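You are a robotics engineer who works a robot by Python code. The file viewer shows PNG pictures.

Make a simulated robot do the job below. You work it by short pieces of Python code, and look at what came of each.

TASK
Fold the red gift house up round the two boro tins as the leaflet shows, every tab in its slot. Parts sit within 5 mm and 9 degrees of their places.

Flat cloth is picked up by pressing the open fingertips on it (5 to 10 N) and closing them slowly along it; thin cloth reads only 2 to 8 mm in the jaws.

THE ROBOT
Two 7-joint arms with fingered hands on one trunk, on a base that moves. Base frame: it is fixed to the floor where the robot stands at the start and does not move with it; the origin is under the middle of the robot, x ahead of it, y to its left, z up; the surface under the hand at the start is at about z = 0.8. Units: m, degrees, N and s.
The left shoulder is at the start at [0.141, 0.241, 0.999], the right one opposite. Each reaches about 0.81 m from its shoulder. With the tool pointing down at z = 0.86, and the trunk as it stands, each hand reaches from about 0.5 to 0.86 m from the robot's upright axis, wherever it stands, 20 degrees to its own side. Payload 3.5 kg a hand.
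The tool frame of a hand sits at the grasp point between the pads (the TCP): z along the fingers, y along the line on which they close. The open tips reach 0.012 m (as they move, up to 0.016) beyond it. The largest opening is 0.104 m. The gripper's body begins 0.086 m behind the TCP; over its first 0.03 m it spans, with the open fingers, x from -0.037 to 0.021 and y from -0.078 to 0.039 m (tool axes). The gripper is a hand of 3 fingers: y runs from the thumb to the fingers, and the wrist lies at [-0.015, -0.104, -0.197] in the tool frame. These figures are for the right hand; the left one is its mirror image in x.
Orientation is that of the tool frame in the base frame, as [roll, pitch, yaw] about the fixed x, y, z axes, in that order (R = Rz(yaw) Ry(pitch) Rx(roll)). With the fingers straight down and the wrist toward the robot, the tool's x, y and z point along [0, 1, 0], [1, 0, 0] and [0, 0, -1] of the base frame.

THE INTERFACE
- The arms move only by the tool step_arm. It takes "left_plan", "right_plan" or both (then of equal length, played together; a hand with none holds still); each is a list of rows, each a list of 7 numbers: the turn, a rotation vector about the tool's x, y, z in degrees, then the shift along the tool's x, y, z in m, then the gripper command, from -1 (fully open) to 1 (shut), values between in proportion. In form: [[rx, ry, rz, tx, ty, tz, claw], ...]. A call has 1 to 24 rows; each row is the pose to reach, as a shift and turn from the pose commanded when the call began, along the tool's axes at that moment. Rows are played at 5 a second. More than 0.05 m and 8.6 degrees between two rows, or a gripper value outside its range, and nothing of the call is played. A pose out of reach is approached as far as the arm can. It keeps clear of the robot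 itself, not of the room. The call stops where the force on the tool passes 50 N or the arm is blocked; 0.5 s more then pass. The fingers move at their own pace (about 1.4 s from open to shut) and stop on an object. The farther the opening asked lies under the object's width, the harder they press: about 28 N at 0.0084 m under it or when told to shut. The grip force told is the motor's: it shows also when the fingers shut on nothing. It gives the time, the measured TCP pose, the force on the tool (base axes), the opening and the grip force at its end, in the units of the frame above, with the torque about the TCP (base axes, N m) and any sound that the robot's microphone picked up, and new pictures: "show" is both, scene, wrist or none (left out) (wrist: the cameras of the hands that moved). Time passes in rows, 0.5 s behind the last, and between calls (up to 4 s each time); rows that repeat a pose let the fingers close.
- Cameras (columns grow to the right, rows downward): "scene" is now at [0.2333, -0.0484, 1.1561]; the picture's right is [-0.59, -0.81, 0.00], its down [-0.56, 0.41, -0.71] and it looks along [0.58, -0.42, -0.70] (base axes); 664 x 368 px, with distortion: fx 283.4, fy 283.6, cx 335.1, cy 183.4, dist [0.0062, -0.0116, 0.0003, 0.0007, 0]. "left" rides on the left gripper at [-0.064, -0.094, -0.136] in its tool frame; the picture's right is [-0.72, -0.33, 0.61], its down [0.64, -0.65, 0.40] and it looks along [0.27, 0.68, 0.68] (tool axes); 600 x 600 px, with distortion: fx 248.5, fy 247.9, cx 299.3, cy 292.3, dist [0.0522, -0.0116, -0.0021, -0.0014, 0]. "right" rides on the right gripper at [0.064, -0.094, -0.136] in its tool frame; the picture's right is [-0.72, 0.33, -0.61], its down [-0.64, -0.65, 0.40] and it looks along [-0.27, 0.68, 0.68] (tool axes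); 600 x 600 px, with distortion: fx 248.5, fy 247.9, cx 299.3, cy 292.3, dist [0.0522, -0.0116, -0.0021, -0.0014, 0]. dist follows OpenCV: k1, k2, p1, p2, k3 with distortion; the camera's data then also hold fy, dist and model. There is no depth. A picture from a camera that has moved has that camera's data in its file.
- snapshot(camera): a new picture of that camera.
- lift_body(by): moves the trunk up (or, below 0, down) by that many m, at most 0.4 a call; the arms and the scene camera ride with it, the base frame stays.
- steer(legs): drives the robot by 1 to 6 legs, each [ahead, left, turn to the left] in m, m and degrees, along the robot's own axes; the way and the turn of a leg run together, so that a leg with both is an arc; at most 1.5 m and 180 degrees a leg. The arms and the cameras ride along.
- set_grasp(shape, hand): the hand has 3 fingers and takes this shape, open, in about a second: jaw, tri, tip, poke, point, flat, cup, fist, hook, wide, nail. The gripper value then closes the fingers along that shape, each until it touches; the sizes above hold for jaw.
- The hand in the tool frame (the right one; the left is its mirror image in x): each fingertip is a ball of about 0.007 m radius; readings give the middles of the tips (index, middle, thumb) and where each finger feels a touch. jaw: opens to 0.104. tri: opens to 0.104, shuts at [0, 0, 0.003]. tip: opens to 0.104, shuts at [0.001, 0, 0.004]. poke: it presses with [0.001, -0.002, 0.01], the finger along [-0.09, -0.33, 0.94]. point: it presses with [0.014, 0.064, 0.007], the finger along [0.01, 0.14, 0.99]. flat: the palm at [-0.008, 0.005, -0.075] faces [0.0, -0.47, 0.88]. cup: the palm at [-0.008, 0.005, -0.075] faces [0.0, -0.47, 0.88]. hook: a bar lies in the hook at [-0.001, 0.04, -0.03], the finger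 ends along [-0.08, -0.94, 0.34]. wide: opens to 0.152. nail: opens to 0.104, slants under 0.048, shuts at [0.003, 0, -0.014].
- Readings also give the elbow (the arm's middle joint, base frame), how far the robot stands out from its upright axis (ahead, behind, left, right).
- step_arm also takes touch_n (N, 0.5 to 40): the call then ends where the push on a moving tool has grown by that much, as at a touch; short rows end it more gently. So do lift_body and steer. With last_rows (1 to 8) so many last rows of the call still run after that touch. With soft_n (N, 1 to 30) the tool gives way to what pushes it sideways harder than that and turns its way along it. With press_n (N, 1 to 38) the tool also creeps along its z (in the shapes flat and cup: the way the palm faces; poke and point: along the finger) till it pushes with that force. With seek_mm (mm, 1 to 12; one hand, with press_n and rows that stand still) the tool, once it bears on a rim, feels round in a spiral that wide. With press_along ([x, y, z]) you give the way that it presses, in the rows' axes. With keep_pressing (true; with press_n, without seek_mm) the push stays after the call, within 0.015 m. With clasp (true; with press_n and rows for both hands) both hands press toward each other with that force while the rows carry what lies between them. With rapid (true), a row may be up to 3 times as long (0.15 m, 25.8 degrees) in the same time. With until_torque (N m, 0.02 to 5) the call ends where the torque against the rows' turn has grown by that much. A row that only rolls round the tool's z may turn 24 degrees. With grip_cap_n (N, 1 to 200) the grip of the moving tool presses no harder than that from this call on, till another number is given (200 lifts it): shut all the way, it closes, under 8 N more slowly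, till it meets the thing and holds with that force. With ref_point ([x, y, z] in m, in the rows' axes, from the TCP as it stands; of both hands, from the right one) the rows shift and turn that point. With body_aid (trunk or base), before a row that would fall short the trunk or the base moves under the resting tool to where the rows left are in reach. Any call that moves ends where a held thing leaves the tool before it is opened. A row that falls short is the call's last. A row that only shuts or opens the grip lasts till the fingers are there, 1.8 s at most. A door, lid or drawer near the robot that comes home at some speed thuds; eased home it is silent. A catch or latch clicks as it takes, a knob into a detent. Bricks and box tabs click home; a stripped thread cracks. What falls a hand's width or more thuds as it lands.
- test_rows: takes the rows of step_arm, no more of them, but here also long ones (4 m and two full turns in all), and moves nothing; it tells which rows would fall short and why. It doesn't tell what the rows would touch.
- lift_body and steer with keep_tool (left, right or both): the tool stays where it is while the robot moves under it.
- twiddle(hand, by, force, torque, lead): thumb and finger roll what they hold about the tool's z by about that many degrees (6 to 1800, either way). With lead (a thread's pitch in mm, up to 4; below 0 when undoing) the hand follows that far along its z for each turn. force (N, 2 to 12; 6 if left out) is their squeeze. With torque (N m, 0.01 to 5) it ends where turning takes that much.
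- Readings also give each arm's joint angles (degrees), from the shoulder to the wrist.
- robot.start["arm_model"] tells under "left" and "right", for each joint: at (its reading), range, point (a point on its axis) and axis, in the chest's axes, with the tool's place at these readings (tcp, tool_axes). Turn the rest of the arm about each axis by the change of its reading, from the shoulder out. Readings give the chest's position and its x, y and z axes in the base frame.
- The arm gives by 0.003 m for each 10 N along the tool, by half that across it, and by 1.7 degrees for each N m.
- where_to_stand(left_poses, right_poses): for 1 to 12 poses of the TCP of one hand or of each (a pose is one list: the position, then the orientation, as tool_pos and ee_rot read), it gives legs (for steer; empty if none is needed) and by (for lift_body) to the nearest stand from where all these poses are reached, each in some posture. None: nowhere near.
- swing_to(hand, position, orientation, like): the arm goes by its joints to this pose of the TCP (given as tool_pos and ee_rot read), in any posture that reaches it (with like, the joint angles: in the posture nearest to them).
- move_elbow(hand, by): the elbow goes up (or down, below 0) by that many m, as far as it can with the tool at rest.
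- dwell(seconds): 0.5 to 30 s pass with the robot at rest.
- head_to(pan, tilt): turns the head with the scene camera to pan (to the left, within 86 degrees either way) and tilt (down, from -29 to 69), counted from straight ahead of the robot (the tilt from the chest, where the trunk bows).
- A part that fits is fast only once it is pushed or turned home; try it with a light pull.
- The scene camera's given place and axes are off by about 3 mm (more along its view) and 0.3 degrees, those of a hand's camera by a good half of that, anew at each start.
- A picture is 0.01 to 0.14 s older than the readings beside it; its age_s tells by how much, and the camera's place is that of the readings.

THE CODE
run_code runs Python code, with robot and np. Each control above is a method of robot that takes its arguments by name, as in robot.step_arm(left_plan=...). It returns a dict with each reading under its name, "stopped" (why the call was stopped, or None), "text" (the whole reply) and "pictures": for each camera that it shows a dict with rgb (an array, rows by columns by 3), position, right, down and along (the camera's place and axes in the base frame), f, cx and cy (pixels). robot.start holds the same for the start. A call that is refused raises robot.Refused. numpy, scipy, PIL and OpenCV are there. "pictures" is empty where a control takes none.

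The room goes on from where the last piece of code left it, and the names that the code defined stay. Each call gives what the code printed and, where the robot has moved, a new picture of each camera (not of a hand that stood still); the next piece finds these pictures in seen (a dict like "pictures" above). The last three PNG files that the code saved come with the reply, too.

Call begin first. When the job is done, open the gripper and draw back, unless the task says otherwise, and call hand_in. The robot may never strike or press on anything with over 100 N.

Request:
begin()

```text
The code runs in /workdir/runs/start0.
time: 0.0
left_tool_pos: [0.5052, -0.0219, 1.2028]
left_ee_rot: [-179.9, 0.0, 90.0]
left_contact_force: [0.4, -0.6, -0.6]
left_wrist_torque: [0.02, 0.01, -0.03]
left_gripper_width: 0.1039
left_grip_force: 0.0
left_shape: jaw
left_fingertips: [[-0.0068, 0.057, 0.0029], [0.011, 0.0586, 0.004], [0.0001, -0.0588, 0.0014]]
left_joint angles: [153.9, -3.1, -64.1, 57.1, 81.8, -115.2, 60.0]
left_elbow: [0.3485, 0.2, 1.2185]
right_tool_pos: [0.3137, -0.4717, 1.0471]
right_ee_rot: [180.0, 0.0, 90.0]
right_contact_force: [-0.4, 0.4, 0.0]
right_wrist_torque: [-0.02, -0.01, 0.0]
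right_gripper_width: 0.1037
right_grip_force: 0.1
right_shape: jaw
right_fingertips: [[0.0051, 0.0589, 0.0035], [-0.0113, 0.0592, 0.0039], [0.0006, -0.059, 0.0023]]
right_joint angles: [-44.6, 77.0, 131.1, 116.6, 106.9, -115.2, 18.3]
right_elbow: [0.0899, -0.5394, 0.9968]
trunk travel left (down, up): [-0.1, 0.654]
robot x, y, heading: [0.0002, 0.0018, 0.0]
stands out: [0.58, 0.24, 0.3, 0.602]
chest position: [0.1223, 0.0003, 1.0063]
chest axes: [[0.9405, 0.0, -0.3397], [0.0, 1.0, 0.0], [0.3397, 0.0, 0.9405]]
head pan, tilt: [-36.3, 44.5]
at 0 s; pictures: scene, right, left
```

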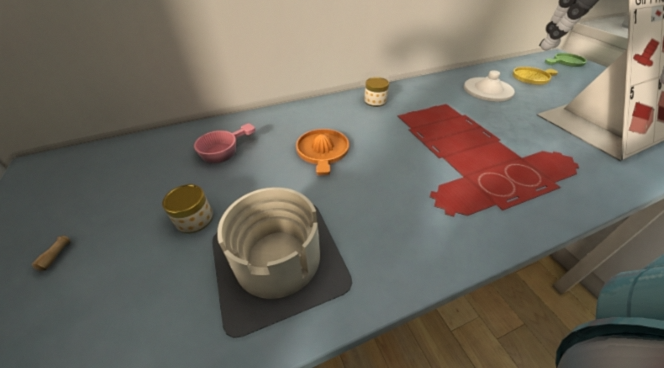

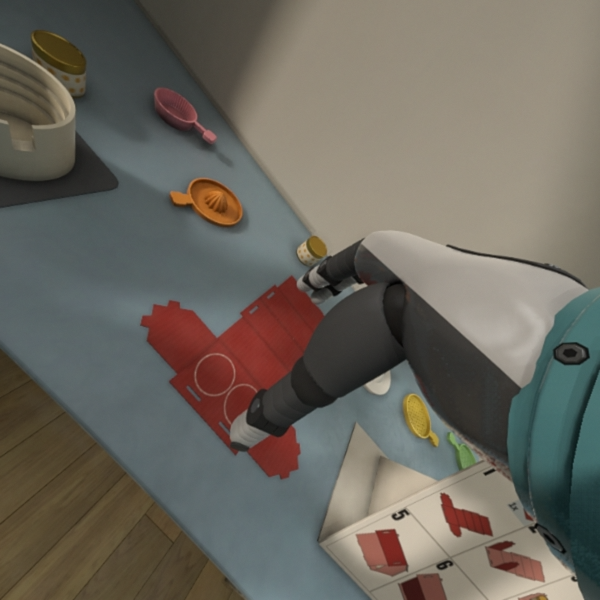

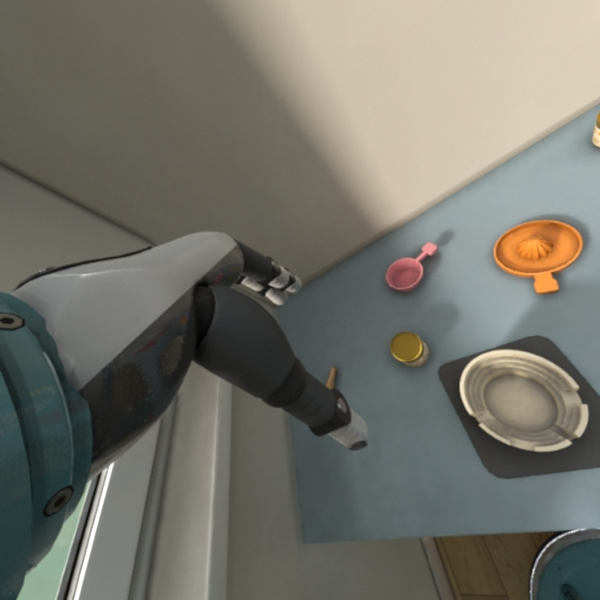

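```python
import numpy as np, cv2, json
from PIL import Image
s=robot.start
print({k:(v if k not in('pictures','text') else None) for k,v in s.items()})
for k,p in s['pictures'].items(): print(k,{a:b for a,b in p.items() if a!='rgb'})
r=robot.head_to(pan=-70,tilt=30)
print(r['text'])
def save(p,name,scale=2,crop=None):
    im=p['rgb'] if isinstance(p,dict) else p
    if crop: im=im[crop[1]:crop[3],crop[0]:crop[2]]
    im=cv2.resize(im,None,fx=scale,fy=scale,interpolation=cv2.INTER_CUBIC)
    Image.fromarray(im).save(name)
save(r['pictures']['scene'],'a.png',2)
```

```text
{'stopped': None, 'text': None, 'time': 0.0, 'left_tool_pos': [0.5052, -0.0219, 1.2028], 'left_ee_rot': [-179.9, 0.0, 90.0], 'left_contact_force': [0.4, -0.6, -0.6], 'left_wrist_torque': [0.02, 0.01, -0.03], 'left_gripper_width': 0.1039, 'left_grip_force': 0.0, 'left_shape': 'jaw', 'left_fingertips': [[-0.0068, 0.057, 0.0029], [0.011, 0.0586, 0.004], [0.0001, -0.0588, 0.0014]], 'left_joint angles': [153.9, -3.1, -64.1, 57.1, 81.8, -115.2, 60.0], 'left_elbow': [0.3485, 0.2, 1.2185], 'right_tool_pos': [0.3137, -0.4717, 1.0471], 'right_ee_rot': [180.0, 0.0, 90.0], 'right_contact_force': [-0.4, 0.4, 0.0], 'right_wrist_torque': [-0.02, -0.01, 0.0], 'right_gripper_width': 0.1037, 'right_grip_force': 0.1, 'right_shape': 'jaw', 'right_fingertips': [[0.0051, 0.0589, 0.0035], [-0.0113, 0.0592, 0.0039], [0.0006, -0.059, 0.0023]], 'right_joint angles': [-44.6, 77.0, 131.1, 116.6, 106.9, -115.2, 18.3], 'right_elbow': [0.0899, -0.5394, 0.9968], 'trunk travel left (down, up)': [-0.1, 0.654], 'robot x, y, heading': [0.0002, 0.0018, 0.0], 'stands out': [0.58, 0.24, 0.3, 0.602], 'chest position': [0.1223, 0.0003, 1.0063], 'chest axes': [[0.9405, 0.0, -0.3397], [0.0, 1.0, 0.0], [0.3397, 0.0, 0.9405]], 'head pan, tilt': [-36.3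, 44.5], 'pictures': None, 'arm_model': {'left': {'at': [153.9, -3.06, -64.13, 57.15, 81.81, -115.17, 60.0], 'range': [[-66.0, 170.0], [-23.0, 147.0], [-147.0, 147.0], [2.0, 144.0], [-164.0, 164.0], [-115.0, 115.0], [-172.0, 172.0]], 'point': [[0.02, 0.1735, 0.0], [0.02, 0.2405, 0.0], [0.0598, 0.2357, 0.0811], [0.1406, 0.1986, 0.2747], [0.148, 0.1415, 0.3485], [0.1274, -0.0069, 0.4643], [0.1735, -0.0069, 0.4342]], 'axis': [[0.0, -1.0, 0.0], [-0.898, 0.0, 0.44], [-0.4393, 0.0534, -0.8967], [0.7978, -0.4357, -0.4168], [0.1086, 0.7838, -0.6114], [-0.4734, -0.5001, -0.7251], [-0.8374, 0.0, 0.5467]], 'slides': [False, False, False, False, False, False, False], 'tcp': [0.2927, -0.022, 0.3143], 'tool_axes': [[0.0, 1.0, 0.0], [0.9405, 0.0, 0.3397], [0.3397, 0.0, -0.9405]]}, 'right': {'at': [-44.6, 77.04, 131.06, 116.59, 106.86, -115.17, 18.32], 'range': [[-66.0, 170.0], [-23.0, 147.0], [-147.0, 147.0], [2.0, 144.0], [-164.0, 164.0], [-115.0, 115.0], [-172.0, 172.0]], 'point': [[0.02, -0.1735, 0.0], [0.02, -0.2405, 0.0], [0.0058, -0.3287, -0.0144], [-0.0261, -0.5393, -0.0199], [-0.0194, -0.5411, 0.0735], [0.0021, -0.4872, 0.2537], [0.0482, -0.4872, 0.2236]], 'axis': [[0.0, -1.0, 0.0], [-0.712, 0.0, 0.7022], [-0.1575, -0.9745, -0.1597], [-0.9863, 0.1473, 0.0736], [0.1136, 0.285, 0.9518], [0.172, -0.9491, 0.2637], [0.8373, -0.0001, -0.5467]], 'slides': [False, False, False, False, False, False, False], 'tcp': [0.1673, -0.4721, 0.1036], 'tool_axes': [[-0.0002, 1.0, -0.0005], [0.9405, 0.0003, 0.3397], [0.3397, -0.0004, -0.9405]]}}}
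scene {'position': array([ 0.2333, -0.0484,  1.1561]), 'right': array([-0.5915, -0.8063,  0.    ]), 'down': array([-0.5647,  0.4142, -0.7138]), 'along': array([ 0.5756, -0.4222, -0.7003]), 'f': 283.4, 'cx': 335.1, 'cy': 183.4, 'fy': 283.6, 'dist': array([ 0.0062, -0.0116,  0.0003,  0.0007,  0.    ]), 'model': 'radial', 'age_s': 0.097}
right {'position': array([ 0.22  , -0.4078,  1.1837]), 'right': array([ 0.3257, -0.7194,  0.6135]), 'down': array([-0.6529, -0.6405, -0.4044]), 'along': array([ 0.6839, -0.2688, -0.6783]), 'f': 248.5, 'cx': 299.3, 'cy': 292.3, 'fy': 247.9, 'dist': array([ 0.0522, -0.0116, -0.0021, -0.0014,  0.    ]), 'model': 'radial', 'age_s': 0.092}
left {'position': array([ 0.4099, -0.085 ,  1.3361]), 'right': array([-0.3259, -0.7193, -0.6135]), 'down': array([-0.6532,  0.6404, -0.4038]), 'along': array([ 0.6834,  0.2691, -0.6786]), 'f': 248.5, 'cx': 299.3, 'cy': 292.3, 'fy': 247.9, 'dist': array([ 0.0522, -0.0116, -0.0021, -0.0014,  0.    ]), 'model': 'radial', 'age_s': 0.099}
time: 1.4
left_tool_pos: [0.5052, -0.0219, 1.2028]
left_ee_rot: [-179.9, 0.0, 90.0]
left_contact_force: [-0.2, 0.2, -0.1]
left_wrist_torque: [0.0, -0.03, 0.01]
left_gripper_width: 0.1039
left_grip_force: 0.0
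left_shape: jaw
left_fingertips: [[-0.0068, 0.057, 0.0029], [0.011, 0.0586, 0.004], [0.0001, -0.0588, 0.0014]]
left_joint angles: [153.9, -3.1, -64.1, 57.1, 81.8, -115.2, 60.0]
left_elbow: [0.3485, 0.2, 1.2185]
right_tool_pos: [0.3137, -0.4717, 1.0471]
right_ee_rot: [180.0, 0.0, 90.0]
right_contact_force: [0.2, -0.2, 0.3]
right_wrist_torque: [0.03, 0.01, 0.03]
right_gripper_width: 0.1037
right_grip_force: 0.0
right_shape: jaw
right_fingertips: [[0.0051, 0.0589, 0.0035], [-0.0113, 0.0592, 0.0039], [0.0006, -0.059, 0.0023]]
right_joint angles: [-44.6, 77.0, 131.1, 116.6, 106.9, -115.2, 18.3]
right_elbow: [0.0899, -0.5394, 0.9968]
trunk travel left (down, up): [-0.1, 0.654]
robot x, y, heading: [0.0002, 0.0018, 0.0]
stands out: [0.58, 0.24, 0.3, 0.602]
chest position: [0.1223, 0.0003, 1.0063]
chest axes: [[0.9405, 0.0, -0.3397], [0.0, 1.0, 0.0], [0.3397, 0.0, 0.9405]]
head pan, tilt: [-70.0, 30.1]
at 1 s; pictures: scene, a.png
```

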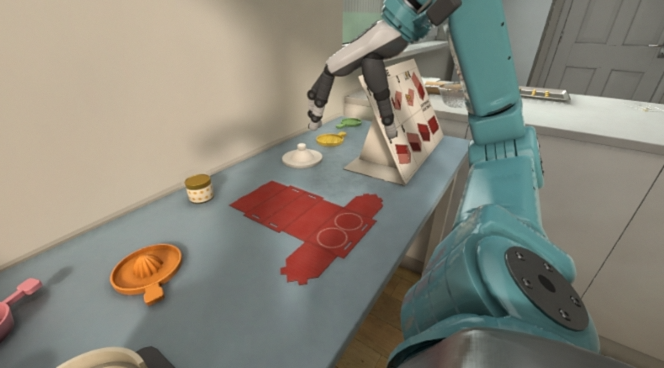

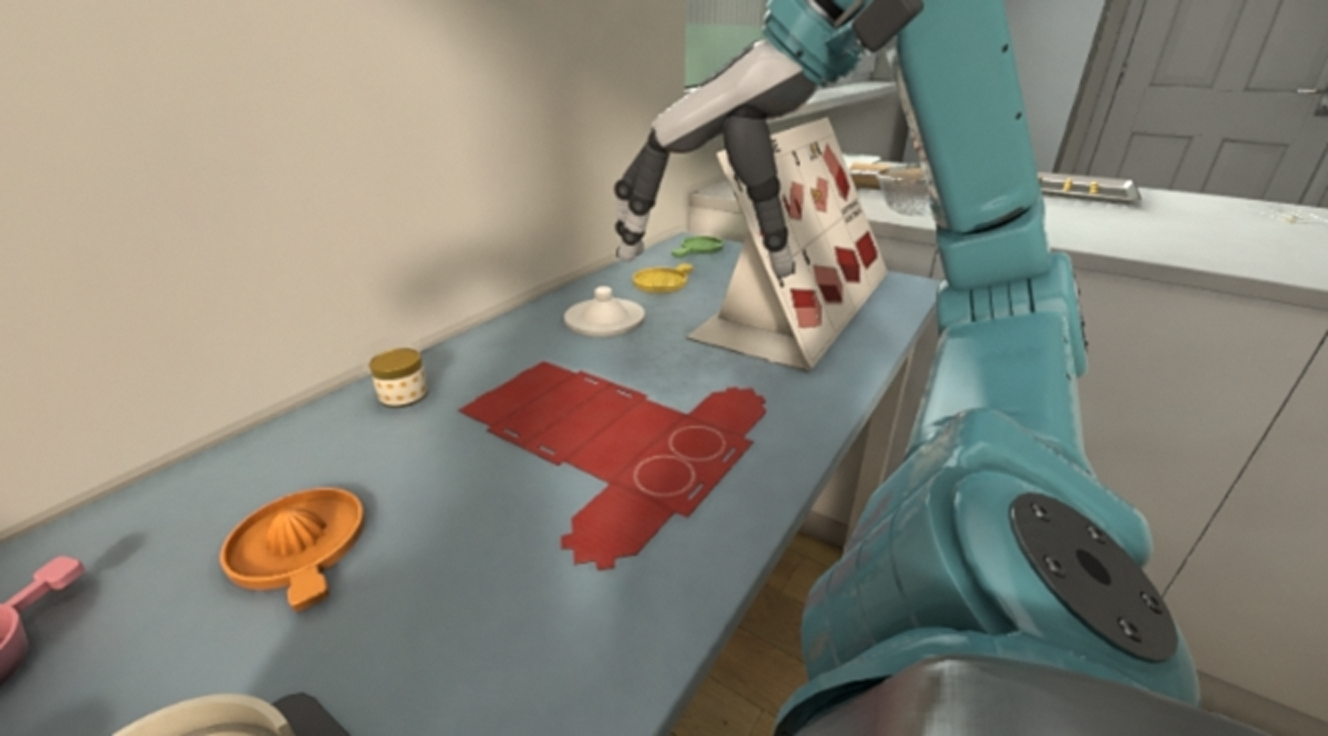

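```python
from scipy.spatial.transform import Rotation as Rot
def ray(p,u,v):
    K=np.array([[p['f'],0,p['cx']],[0,p['fy'],p['cy']],[0,0,1.]])
    x=cv2.undistortPoints(np.array([[[u,v]]],float),K,np.array(p['dist'],float))[0,0]
    d=np.array(p['right'])*x[0]+np.array(p['down'])*x[1]+np.array(p['along'])
    return np.array(p['position'],float),d/np.linalg.norm(d)
def onz(p,u,v,z=0.8):
    o,d=ray(p,u,v); return o+d*(z-o[2])/d[2]
def proj(p,P):
    P=np.atleast_2d(np.array(P,float))-np.array(p['position'])
    M=np.array([p['right'],p['down'],p['along']])
    c=P@M.T
    K=np.array([[p['f'],0,p['cx']],[0,p['fy'],p['cy']],[0,0,1.]])
    return cv2.projectPoints(c,np.zeros(3),np.zeros(3),K,np.array(p['dist'],float))[0][:,0]
def tri(obs):
    A=np.zeros((3,3));b=np.zeros(3)
    for p,u,v in obs:
        o,d=ray(p,u,v);M=np.eye(3)-np.outer(d,d);A+=M;b+=M@o
    X=np.linalg.solve(A,b)
    return X,[np.round(proj(p,X)[0]-[u,v],1) for p,u,v in obs]
np.set_printoptions(precision=4,suppress=True,linewidth=160)
p=s['pictures']['scene']
for n,(u,v) in dict(tin1=(188,220),tin2=(376,100),c1=(496,184),c2=(523,175),far1=(398,116),far2=(446,104),endL=(436,205),endR=(578,165),edge1=(310,366),edge2=(660,208),lf1=(621,159),lf2=(538,114),pot=(275,270),wall1=(10,158),wall2=(400,80),corner=(10,160),juicer=(322,150),lid=(489,90)).items():
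    print(n,onz(p,u,v))
p=r['pictures']['scene']
for n,(u,v) in dict(lf1=(405,184),lf3=(443,137),tc=(470,140),cnt=(664,155)).items(): print(n,onz(p,u,v))
print(tri([(s['pictures']['scene'],621,159),(s['pictures']['right'],320,541)]))
print(tri([(s['pictures']['scene'],496,184),(s['pictures']['right'],215,374)]))
```

```text
tin1 [ 0.5973 -0.026   0.8   ]
tin2 [ 0.7098 -0.5277  0.8   ]
c1 [ 0.3547 -0.4941  0.8   ]
c2 [ 0.3387 -0.5561  0.8   ]
far1 [ 0.6215 -0.5176  0.8   ]
far2 [ 0.5907 -0.6552  0.8   ]
endL [ 0.3854 -0.3681  0.8   ]
endR [ 0.2907 -0.6694  0.8   ]
edge1 [ 0.3147 -0.0743  0.8   ]
edge2 [ 0.1591 -0.6648  0.8   ]
lf1 [ 0.2475 -0.7595  0.8   ]
lf2 [ 0.4303 -0.7938  0.8   ]
pot [ 0.4384 -0.0968  0.8   ]
wall1 [0.9715 0.2205 0.8   ]
wall2 [ 0.7559 -0.6611  0.8   ]
corner [0.9633 0.22   0.8   ]
juicer [ 0.6202 -0.299   0.8   ]
lid [ 0.5705 -0.8102  0.8   ]
lf1 [ 0.2469 -0.7588  0.8   ]
lf3 [ 0.164  -1.1574  0.8   ]
tc [ 0.0715 -1.159   0.8   ]
cnt [-0.5237 -1.241   0.8   ]
(array([ 0.2484, -0.7691,  0.7953]), [array([-0.3, -0.2]), array([-0.2,  0.6])])
(array([ 0.3565, -0.4977,  0.7974]), [array([-0.3, -0.4]), array([-0.4,  0.5])])
at 1 s; pictures: none, as the robot has not moved
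```

```python
r=robot.head_to(pan=-86,tilt=25); save(r['pictures']['scene'],'a.png',1.5)
r=robot.head_to(pan=86,tilt=25); save(r['pictures']['scene'],'b.png',1.5)
r=robot.head_to(pan=86,tilt=60); save(r['pictures']['scene'],'c.png',1.5)
r=robot.head_to(pan=0,tilt=45)
```

```text
at 9 s; pictures: scene, a.png, b.png, c.png
```

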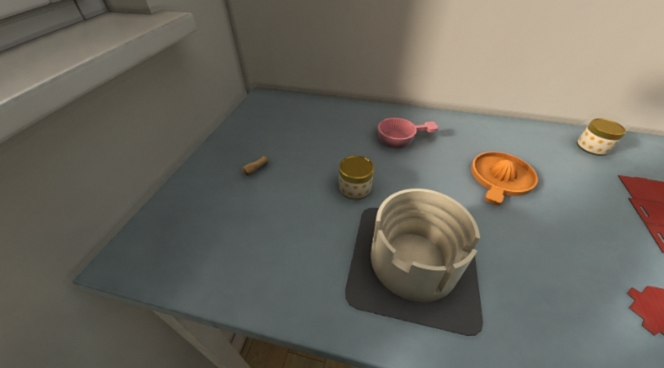

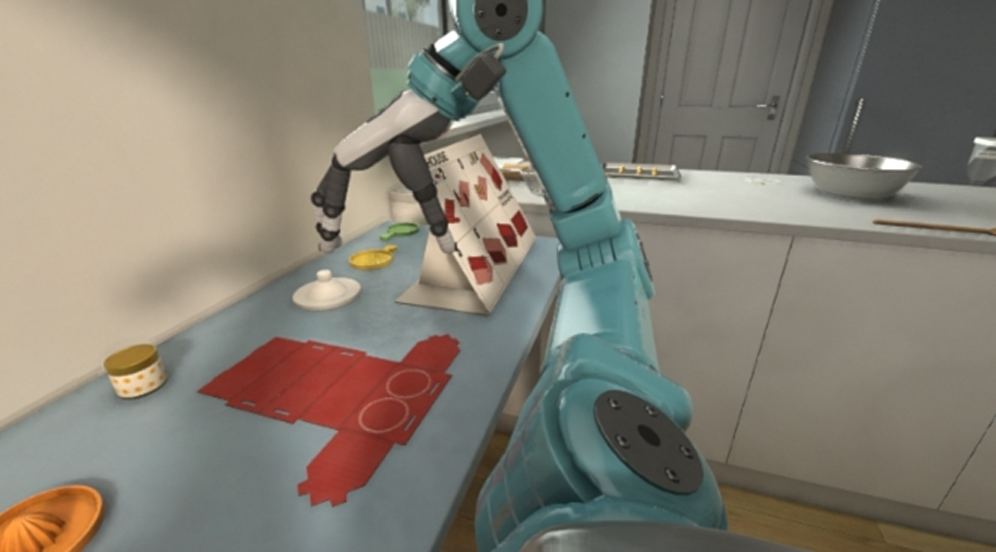

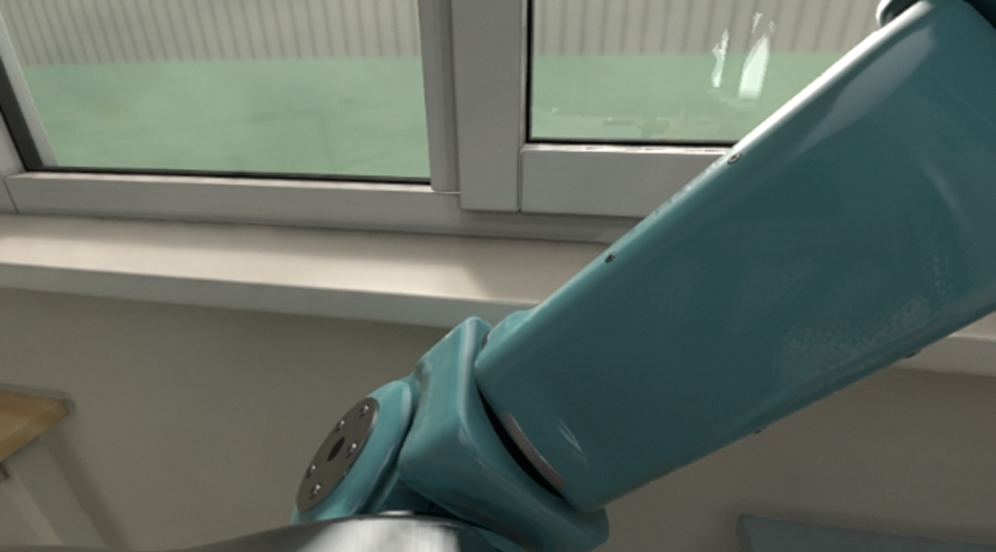

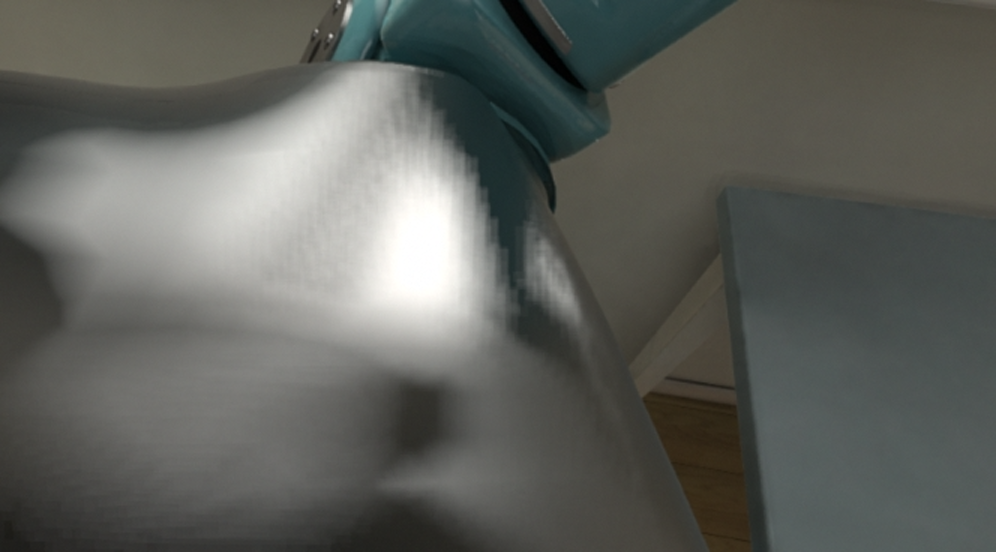

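```python
p=seen['scene']
print(onz(p,75,283),onz(p,360,366),onz(p,248,92),onz(p,640,122))
r=robot.head_to(pan=86,tilt=25);p=r['pictures']['scene']
for z in(0.72,0.8):print(onz(p,46,268,z),onz(p,0,300,z))
print(onz(p,493,343))
r=robot.head_to(pan=-86,tilt=25);p=r['pictures']['scene']
print('floor',onz(p,485,330,0),onz(p,640,363,0))
for z in (0.85,.9):print('counter',onz(p,440,145,z),onz(p,660,160,z))
```

```text
[0.4198 0.3432 0.8   ] [ 0.3265 -0.027   0.8   ] [0.9451 0.2276 0.8   ] [ 0.804 -0.7    0.8  ]
[-0.479   0.6612  0.72  ] [-0.4974  0.5627  0.72  ]
[-0.3669  0.5635  0.8   ] [-0.3821  0.4819  0.8   ]
[0.423  0.3521 0.8   ]
floor [-0.4636 -1.056   0.    ] [-1.0605 -0.9277  0.    ]
counter [-0.1638 -1.1984  0.85  ] [-0.883 -1.082  0.85 ]
counter [-0.1136 -1.0337  0.9   ] [-0.7257 -0.9346  0.9   ]
at 14 s; pictures: scene
```

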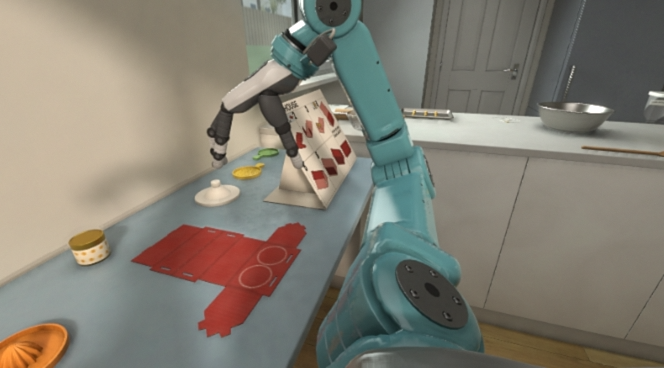

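```python
ST={}
def upd(r):
    global ST
    ST={k:v for k,v in r.items() if k not in('pictures',)}
    return r
def eul(e): return Rot.from_euler('xyz',e,degrees=True).as_matrix()
def toe(R): return Rot.from_matrix(R).as_euler('xyz',degrees=True)
def pose(h): return np.array(ST[h+'_tool_pos'],float),eul(ST[h+'_ee_rot'])
def brief(r,hs=('left','right')):
    print('t',r['time'],'stopped',r['stopped'])
    for h in hs:
        print(' ',h,r[h+'_tool_pos'],r[h+'_ee_rot'],'F',r[h+'_contact_force'],'w',r[h+'_gripper_width'],'g',r[h+'_grip_force'],'J',r[h+'_joint angles'],'el',r[h+'_elbow'])
    known=('time','left_','right_','trunk','robot x','stands','chest','head')
    for l in r['text'].split('\n'):
        if not l.startswith(known): print('  *',l)
r=upd(robot.steer(legs=[[-0.12,0.02,0],[0,0,-14.8]]))
print(r['text'])
```

```text
time: 16.4
left_tool_pos: [0.3642, -0.1322, 1.2017]
left_ee_rot: [-179.9, 0.1, 75.0]
left_contact_force: [0.6, 0.1, 0.3]
left_wrist_torque: [0.01, 0.0, -0.02]
left_gripper_width: 0.1039
left_grip_force: 0.0
left_shape: jaw
left_fingertips: [[-0.0068, 0.057, 0.0029], [0.011, 0.0586, 0.004], [0.0001, -0.0588, 0.0014]]
left_joint angles: [153.9, -3.1, -64.1, 57.2, 81.8, -115.2, 60.0]
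left_elbow: [0.271, 0.1212, 1.2192]
right_tool_pos: [0.0659, -0.5171, 1.0459]
right_ee_rot: [180.0, 0.0, 75.1]
right_contact_force: [-0.5, 0.2, 0.1]
right_wrist_torque: [-0.01, -0.01, -0.02]
right_gripper_width: 0.1037
right_grip_force: 0.0
right_shape: jaw
right_fingertips: [[0.0051, 0.0589, 0.0035], [-0.0113, 0.0592, 0.0039], [0.0006, -0.059, 0.0023]]
right_joint angles: [-44.6, 77.0, 131.1, 116.6, 106.9, -115.2, 18.3]
right_elbow: [-0.1677, -0.5264, 0.9956]
trunk travel left (down, up): [-0.1, 0.654]
robot x, y, heading: [-0.1178, 0.0227, -14.9]
stands out: [0.58, 0.24, 0.3, 0.602]
chest position: [0.001, -0.0111, 1.0049]
chest axes: [[0.9087, -0.2425, -0.3398], [0.2579, 0.9662, 0.0001], [0.3283, -0.0878, 0.9405]]
head pan, tilt: [-86.0, 25.0]
at 16 s; pictures: scene, right, left
```

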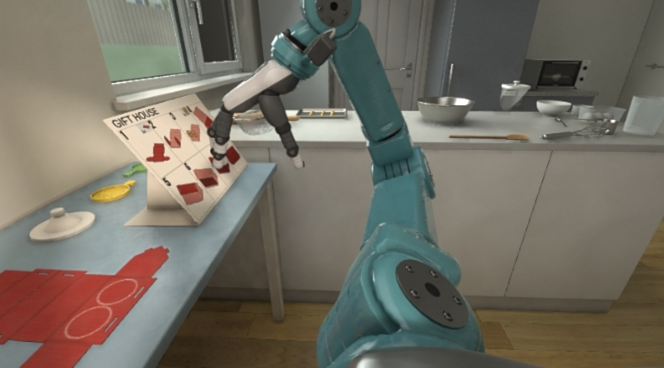

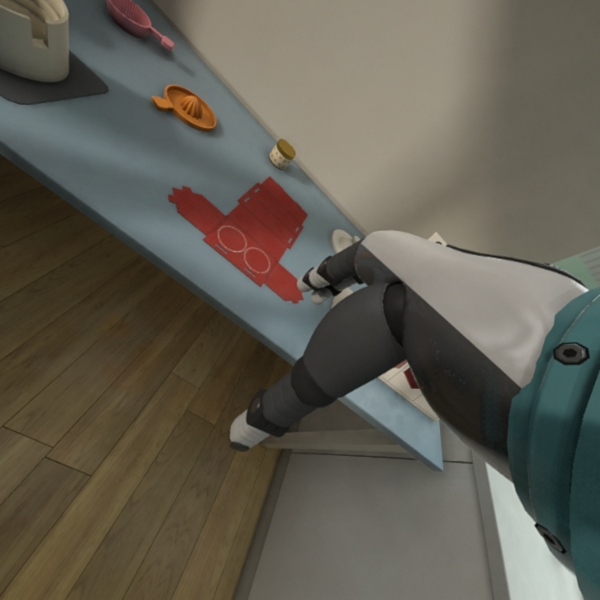

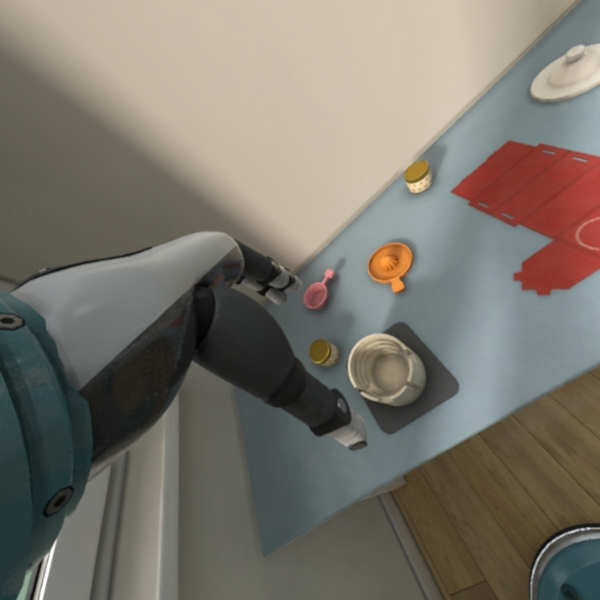

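```python
lib=r'''
import numpy as np, cv2
from scipy.spatial.transform import Rotation as Rot, Slerp
from scipy.optimize import least_squares
TH=np.radians(-14.9)
RT=Rot.from_rotvec([0,0,TH]).as_matrix()   # table -> base
def B(p): return RT@np.array(p,float)
def T(p): return RT.T@np.array(p,float)
def Rx(a): return Rot.from_rotvec([np.radians(a),0,0]).as_matrix()
def Ry(a): return Rot.from_rotvec([0,np.radians(a),0]).as_matrix()
def Rz(a): return Rot.from_rotvec([0,0,np.radians(a)]).as_matrix()
R0=np.array([[0,1,0],[1,0,0],[0,0,-1.]]).T
def tpose(h):
    p,R=pose(h); return RT.T@p,RT.T@R
AM=robot.start['arm_model']
def chest():
    return np.array(ST['chest position'],float),np.array(ST['chest axes'],float).T
def fkc(h,q):
    m=AM[h];R=np.eye(3);t=np.zeros(3);pts=[]
    for i in range(7):
        a=np.array(m['axis'][i]);a=a/np.linalg.norm(a);p=np.array(m['point'][i])
        pts.append(R@p+t)
        Ri=Rot.from_rotvec(a*np.radians(q[i]-m['at'][i])).as_matrix()
        t=t+R@(p-Ri@p);R=R@Ri
    return R@np.array(m['tcp'])+t,R@np.array(m['tool_axes']).T,np.array(pts)
def fk(h,q,ch=None):
    c,C=ch or chest();p,R,pts=fkc(h,q)
    return RT.T@(C@p+c),RT.T@C@R,(pts@C.T+c)@RT
def ik(h,p,R,q0=None,n=12,ch=None,wq=0.002):
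    rg=np.array(AM[h]['range'],float);out=[];rs=np.random.RandomState(0)
    mid=rg.mean(1);half=(rg[:,1]-rg[:,0])/2
    for k in range(n):
        qi=np.array(q0,float) if (q0 is not None and k==0) else mid+half*rs.uniform(-.8,.8,7)
        qi=np.clip(qi,rg[:,0]+1.1,rg[:,1]-1.1)
        def f(q):
            pp,RR,_=fk(h,q,ch)
            return np.r_[(pp-p),0.2*Rot.from_matrix(RR@R.T).as_rotvec(),wq*((q-mid)/half)**3]
        so=least_squares(f,qi,bounds=(rg[:,0]+1,rg[:,1]-1),x_scale=50,max_nfev=60)
        e=np.linalg.norm(so.fun[:6])
        if e<0.002 and not any(np.abs(so.x-o[1]).max()<15 for o in out):
            out.append((float((half-np.abs(so.x-mid)).min()),so.x,fk(h,so.x,ch)[2][3]))
    return sorted(out,key=lambda o:-o[0])
GR={'left':-1.,'right':-1.}
def rows_to(h,wps,step=0.03,ang=7.,start=None):
    """wps: list of (p,R,grip[,nrows]) in the table frame"""
    p0,Ra=start or tpose(h);pc,Rc,gc=p0,Ra,GR[h];rows=[]
    for w in wps:
        p=pc if w[0] is None else np.array(w[0],float);R=Rc if w[1] is None else w[1];g=gc if len(w)<3 or w[2] is None else w[2]
        rv=Rot.from_matrix(Rc.T@R).as_rotvec()
        n=max(1,int(np.ceil(np.linalg.norm(p-pc)/step-1e-6)),int(np.ceil(np.degrees(np.linalg.norm(rv))/ang-1e-6)))
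        if len(w)>3: n=max(n,w[3])
        for i in range(1,n+1):
            rows.append((pc+(p-pc)*i/n,Rc@Rot.from_rotvec(rv*i/n).as_matrix(),g))
        pc,Rc,gc=p,R,g
    return rows
def rel(rows,p0,R0_):
    return [[*map(float,np.degrees(Rot.from_matrix(R0_.T@R).as_rotvec())),*map(float,R0_.T@(p-p0)),float(g)] for p,R,g in rows]
def play(plans,**kw):
    n=max(len(v) for v in plans.values())
    plans={h:v+[v[-1]]*(n-len(v)) for h,v in plans.items()}
    k=int(np.ceil(n/24));m=int(np.ceil(n/k))
    for i in range(0,n,m):
        a={h+'_plan':rel(v[i:i+m],*tpose(h)) for h,v in plans.items()}
        r=upd(robot.step_arm(**a,**kw))
        for h,v in plans.items(): GR[h]=v[i:i+m][-1][2]
        if r['stopped']: break
    return r
def go(h,wps,step=0.03,ang=7.,quiet=False,**kw):
    r=play({h:rows_to(h,wps,step,ang)},**kw)
    if not quiet: tb(r,[h])
    return r
def tb(r,hs=('left','right')):
    print('t',r['time'],'stopped:',r['stopped'])
    for h in hs:
        p,R=tpose(h)
        print(' ',h,'p',p.round(4),'z',R[:,2].round(2),'y',R[:,1].round(2),'F',T(r[h+'_contact_force']).round(1),'w',r[h+'_gripper_width'],'g',r[h+'_grip_force'],'J',r[h+'_joint angles'])
    known=('time','left_','right_','trunk','robot x','stands','chest','head')
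    for l in r['text'].split('\n'):
        if not l.startswith(known) or 'touch' in l: print('  *',l)
def test(h,wps,step=0.05,ang=8.):
    rows=rows_to(h,wps,step,ang)
    if len(rows)>24: rows=[rows[int(round(i))] for i in np.linspace(0,len(rows)-1,24)]
    r=robot.test_rows(**{h+'_plan':rel(rows,*tpose(h))});print(r['text']);return r
def swing(h,p,R,like=None):
    kw={} if like is None else {'like':[float(x) for x in like]}
    r=upd(robot.swing_to(hand=h,position=[float(x) for x in B(p)],orientation=[float(x) for x in toe(RT@R)],**kw));tb(r,[h]);return r
def tcam(p):
    q=dict(p)
    for k in('position','right','down','along'): q[k]=RT.T@np.array(p[k],float)
    return q
def snap(c):
    r=robot.snapshot(camera=c); return tcam(r['pictures'][c])
CAM={'right':(np.array([0.064,-0.094,-0.136]),np.array([[-0.7194,0.3257,-0.6135],[-0.6405,-0.6529,0.4044],[-0.2688,0.6839,0.6783]])),
     'left':(np.array([-0.064,-0.094,-0.136]),np.array([[-0.7194,-0.3257,0.6135],[0.6405,-0.6529,0.4044],[0.2688,0.6839,0.6783]]))}
'''
open('lib.py','w').write(lib);exec(lib)
for h in('left','right'):
    p,R,pts=fk(h,ST[h+'_joint angles']);print(p,tpose(h)[0],pts[3],T(ST[h+'_elbow']))
print(T([*ST['robot x, y, heading'][:2],0]))
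for h,sg in(('left',1),('right',-1)):
    for o in ik(h,np.array([0.42,sg*0.2,1.08]),R0): print(h,o[0],o[1].round(0),o[2])
ps=tcam(seen['scene'])
print(onz(ps,201,223),onz(ps,248,165),onz(ps,124,225))
print(tri([(ps,104,120),(tcam(seen['right']),438,233)]))
```

```text
[ 0.3855 -0.0331  1.2009] [ 0.3859 -0.0341  1.2017] [0.2295 0.1877 1.2155] [0.2307 0.1868 1.2192]
[ 0.1957 -0.4828  1.0454] [ 0.1966 -0.4828  1.0459] [-0.0281 -0.5497  0.9949] [-0.0267 -0.5518  0.9956]
[-0.1197 -0.0084  0.    ]
left 15.98397041738032 [ 146.   47.  -80.  103.  -88.   99. -123.] [0.2033 0.4298 1.137 ]
left 15.281382493198976 [ 145.   47.  -79.  103.   91. -100.   57.] [0.2055 0.4294 1.1347]
left 12.111442365467838 [-11. 135.  69. 104. 104. -82.  55.] [0.1503 0.4245 1.1923]
left 11.872876785744637 [ -10.  135.   68.  103.  -75.   81. -126.] [0.1481 0.4237 1.1945]
right 16.442391457693077 [ 147.   43.  -81.  103.  -88.   99. -120.] [ 0.2103 -0.4381  1.1448]
right 15.696140384247954 [146.  43. -80. 103.  91. -99.  60.] [ 0.2125 -0.4377  1.1423]
right 9.215407187756284 [-13. 138.  72. 103. 104. -83.  57.] [ 0.16   -0.4336  1.1969]
right 8.988640209326462 [ -12.  138.   70.  103.  -76.   82. -123.] [ 0.1578 -0.4328  1.1992]
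[ 0.4285 -0.6741  0.8   ] [ 0.4494 -1.0688  0.8   ] [ 0.6132 -0.6522  0.8   ]
(array([ 0.5842, -0.6642,  1.0602]), [array([-1.3, -2.3]), array([-2.6,  1.8])])
at 16 s; pictures: none, as the robot has not moved
```

```python
R=Rz(-25)@R0
test('right',[([0.31,-0.80,1.0],R)])
r=go('right',[([0.31,-0.80,1.0],R)])
p=snap('right')
def rect(p,o,ex,ey,w,h,res=0.0004):
    xs=np.arange(0,w,res);ys=np.arange(0,h,res)
    X,Y=np.meshgrid(xs,ys);P=np.array(o)+X[...,None]*np.array(ex)+Y[...,None]*np.array(ey)
    uv=proj(p,P.reshape(-1,3)).reshape(*X.shape,2).astype(np.float32)
    return cv2.remap(p['rgb'],uv[...,0],uv[...,1],cv2.INTER_CUBIC)
LO=np.array([0.584,-0.664,1.06]);lex=np.array([0.021,-0.395,0]);lex/=np.linalg.norm(lex);ley=np.array([0.4285,-0.674,0.8])-LO;ley/=np.linalg.norm(ley)
im=rect(p,LO-0.02*lex-0.02*ley,lex,ley,0.46,0.35,0.00035);Image.fromarray(im).save('a.png')
```

```text
right hand would fall short: row 7 (row 7: the arm is stretched; short by 0.004 m and 0.0 degrees; the last pose is in reach with the trunk moved by 0.05 m; with body_aid the robot looks for a place from which the rows are in reach)
right fingertips at the last pose, as now bent (base frame): [[0.142, -0.886, 0.998], [0.131, -0.899, 0.997], [0.048, -0.815, 0.999]]
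t 19.5 stopped: None
  right p [ 0.308  -0.7973  0.9981] z [-0. -0. -1.] y [ 0.91 -0.42 -0.  ] F [-0.1  0.1 -1. ] w 0.1037 g 0.1 J [-31.5, 110.0, 116.7, 17.3, 52.5, -88.1, -35.4]
  * right joints allow a turn about the tool's z of: [90.0, 0.0]
at 19 s; pictures: scene, right, a.png
```

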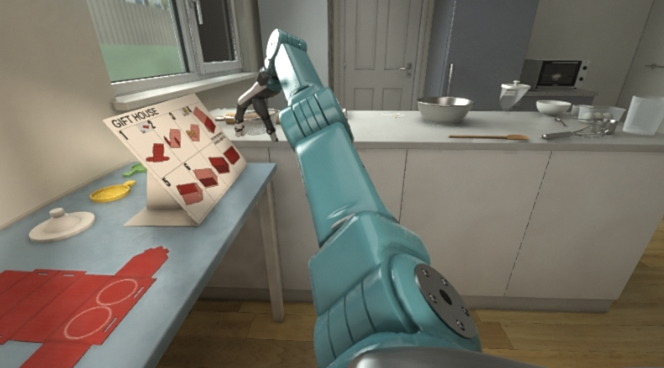

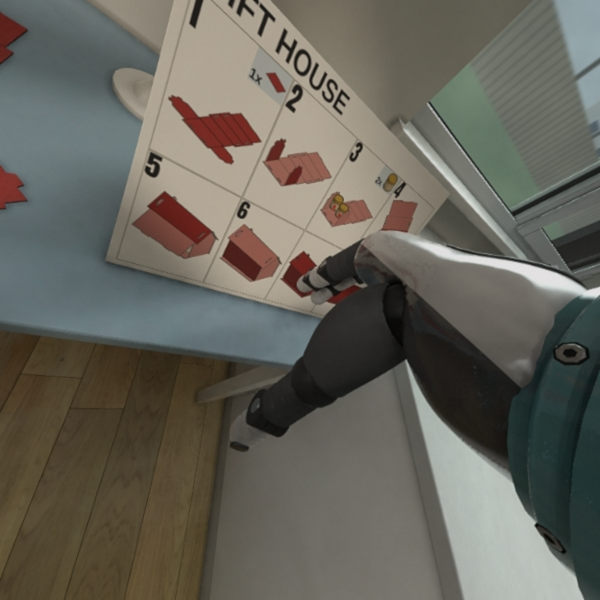

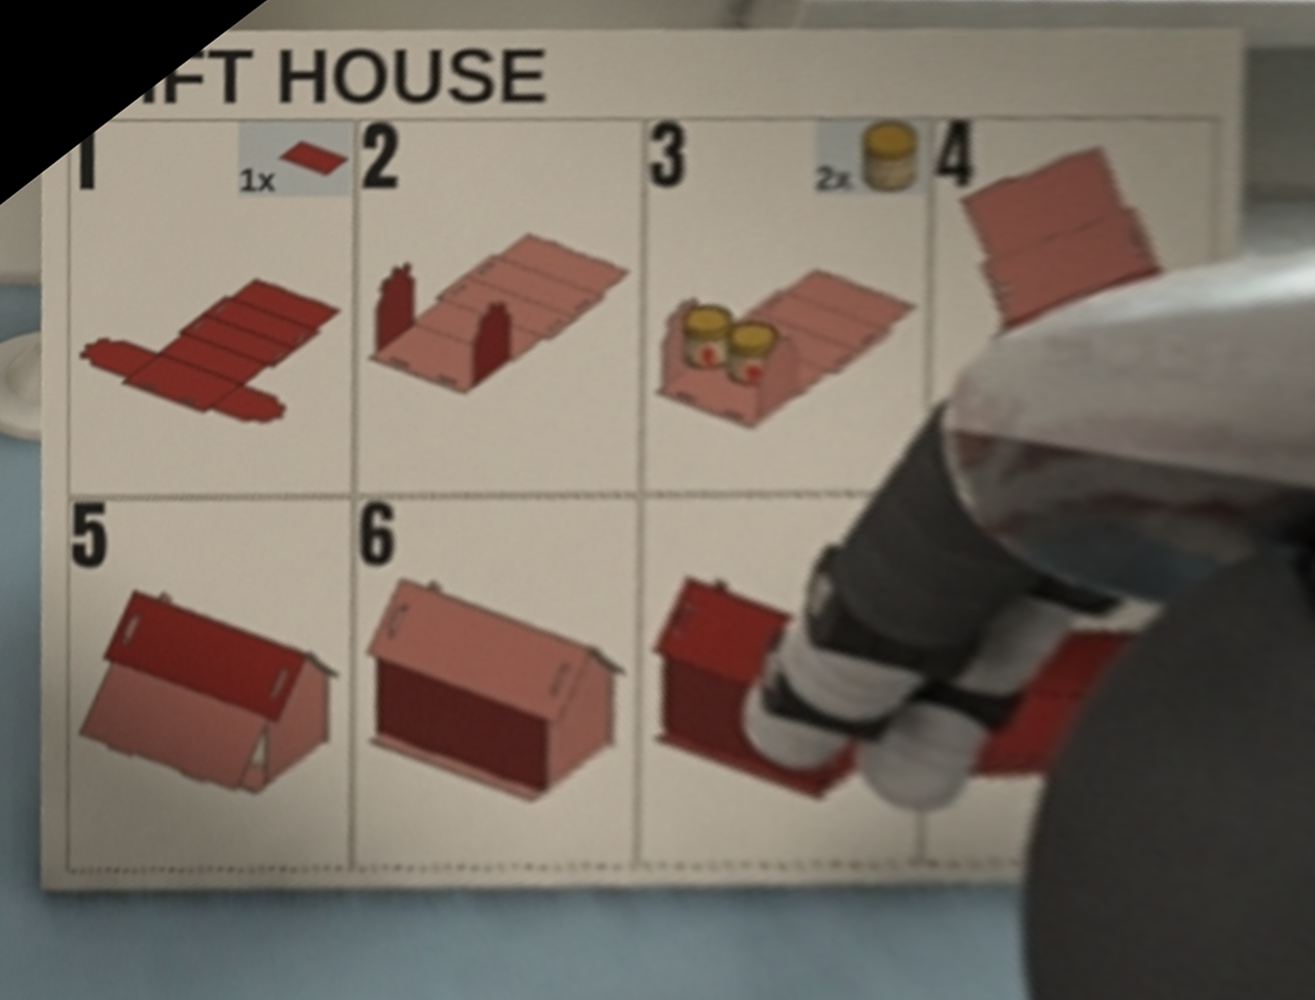

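```python
r=go('right',[([0.28,-0.6,1.05],Rz(-10)@R0),([0.33,-0.4,1.08],R0)])
r=upd(robot.steer(legs=[[0,-0.40,0]]));tb(r);print(T([*ST['robot x, y, heading'][:2],0]),ST['robot x, y, heading'])
r=upd(robot.head_to(pan=-40,tilt=25))
```

```text
t 22.8 stopped: None
  right p [ 0.3298 -0.4049  1.0833] z [-0. -0. -1.] y [ 1.   -0.01 -0.  ] F [0.5 0.  0. ] w 0.1037 g 0.1 J [-35.2, 104.2, 112.7, 108.1, 95.8, -109.9, 33.4]
  * right joints allow a turn about the tool's z of: [100.0, -90.0]
t 25.6 stopped: None
  left p [ 0.3836 -0.442   1.2022] z [-0. -0. -1.] y [ 1.   -0.01 -0.  ] F [-0.2 -1.   0.7] w 0.1039 g 0.1 J [154.3, -3.2, -64.1, 56.7, 81.8, -115.3, 59.8]
  right p [ 0.3261 -0.8115  1.0844] z [-0. -0. -1.] y [ 1.   -0.02  0.  ] F [-0.3  0.2  0.1] w 0.1037 g 0.0 J [-35.2, 104.1, 112.7, 108.1, 95.8, -109.8, 33.4]
[-0.1231 -0.4114  0.    ] [-0.2247, -0.3659, -15.4]
at 27 s; pictures: scene, right, left
```

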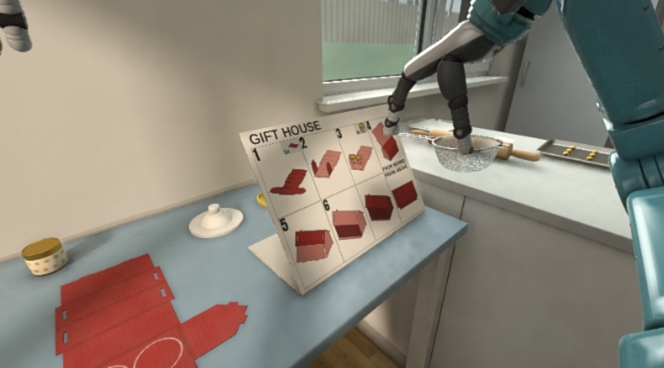

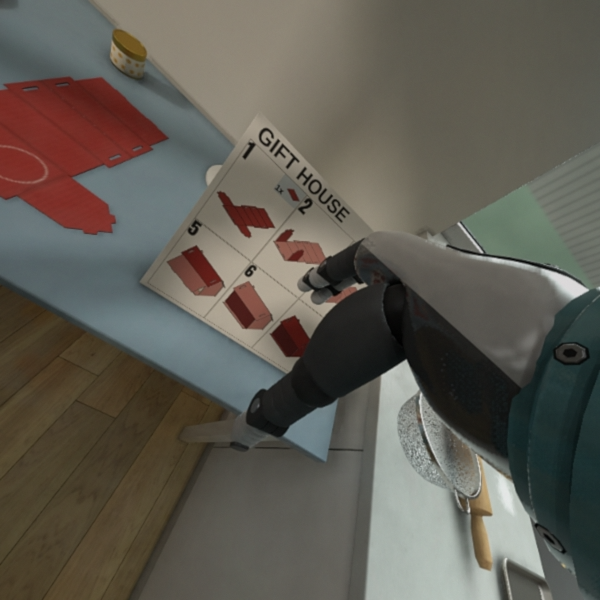

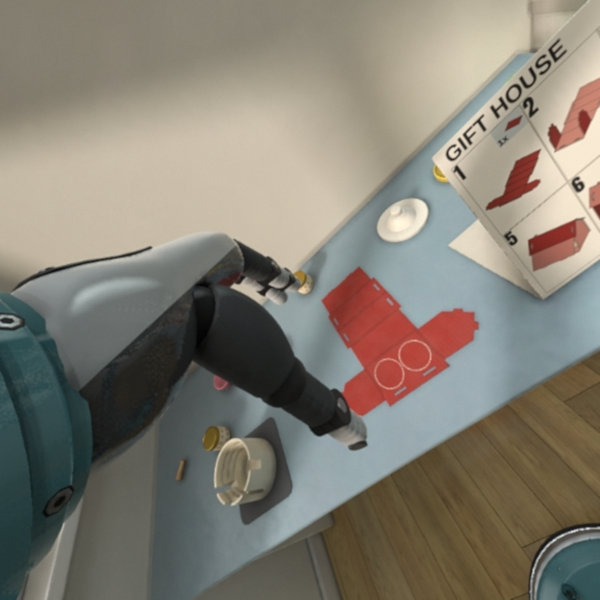

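```python
R=Rz(-25)@R0
r=go('right',[([0.37,-1.0,1.04],R),([0.41,-1.03,0.97],R)])
p=snap('right');LP=[p]
im=rect(p,LO+0.17*lex-0.0*ley,lex,ley,0.26,0.31,0.00025);Image.fromarray(im).save('a.png')
```

```text
t 29.6 stopped: None
  right p [ 0.4067 -1.0333  0.9682] z [-0.    0.01 -1.  ] y [ 0.91 -0.42 -0.01] F [-0.1  0.8 -0.3] w 0.1036 g 0.1 J [-42.5, 96.3, 92.7, 79.6, 76.0, -85.0, 16.9]
  * right joints allow a turn about the tool's z of: [120.0, -60.0]
at 30 s; pictures: scene, right, a.png
```

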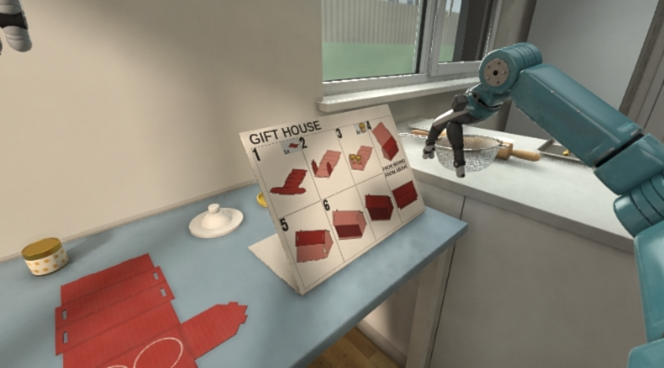

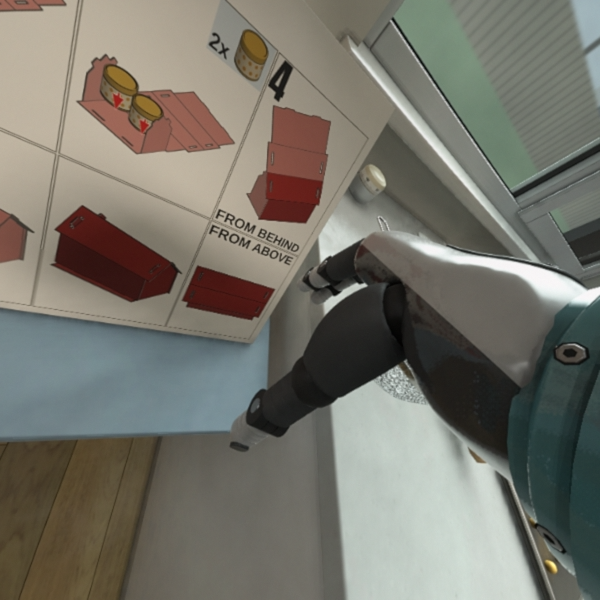

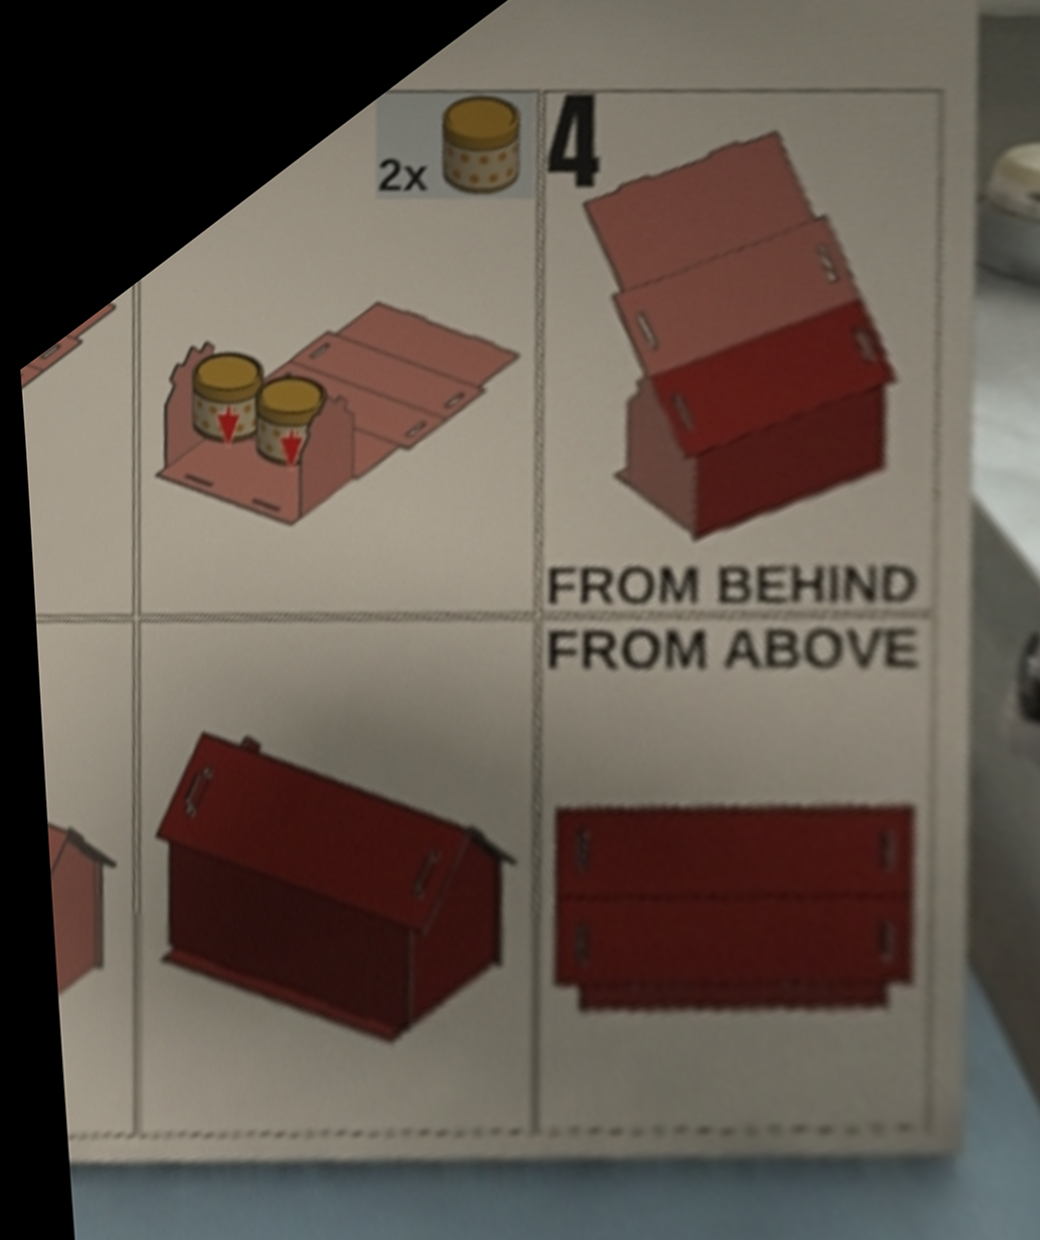

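```python
R=Rz(-25)@R0
r=go('right',[([0.39,-0.86,0.97],R)])
p=snap('right');LP.append(p)
im=rect(p,LO+0.0*lex+0.03*ley,lex,ley,0.24,0.28,0.00022);Image.fromarray(im).save('a.png')
```

```text
t 31.3 stopped: None
  right p [ 0.3956 -0.8593  0.9706] z [ 0.   -0.01 -1.  ] y [ 0.9  -0.43  0.01] F [0.1 1.2 0.2] w 0.1036 g 0.2 J [-37.9, 99.0, 90.7, 113.8, 76.1, -96.2, 52.3]
  * right joints allow a turn about the tool's z of: [120.0, -120.0]
at 31 s; pictures: scene, right, a.png
```

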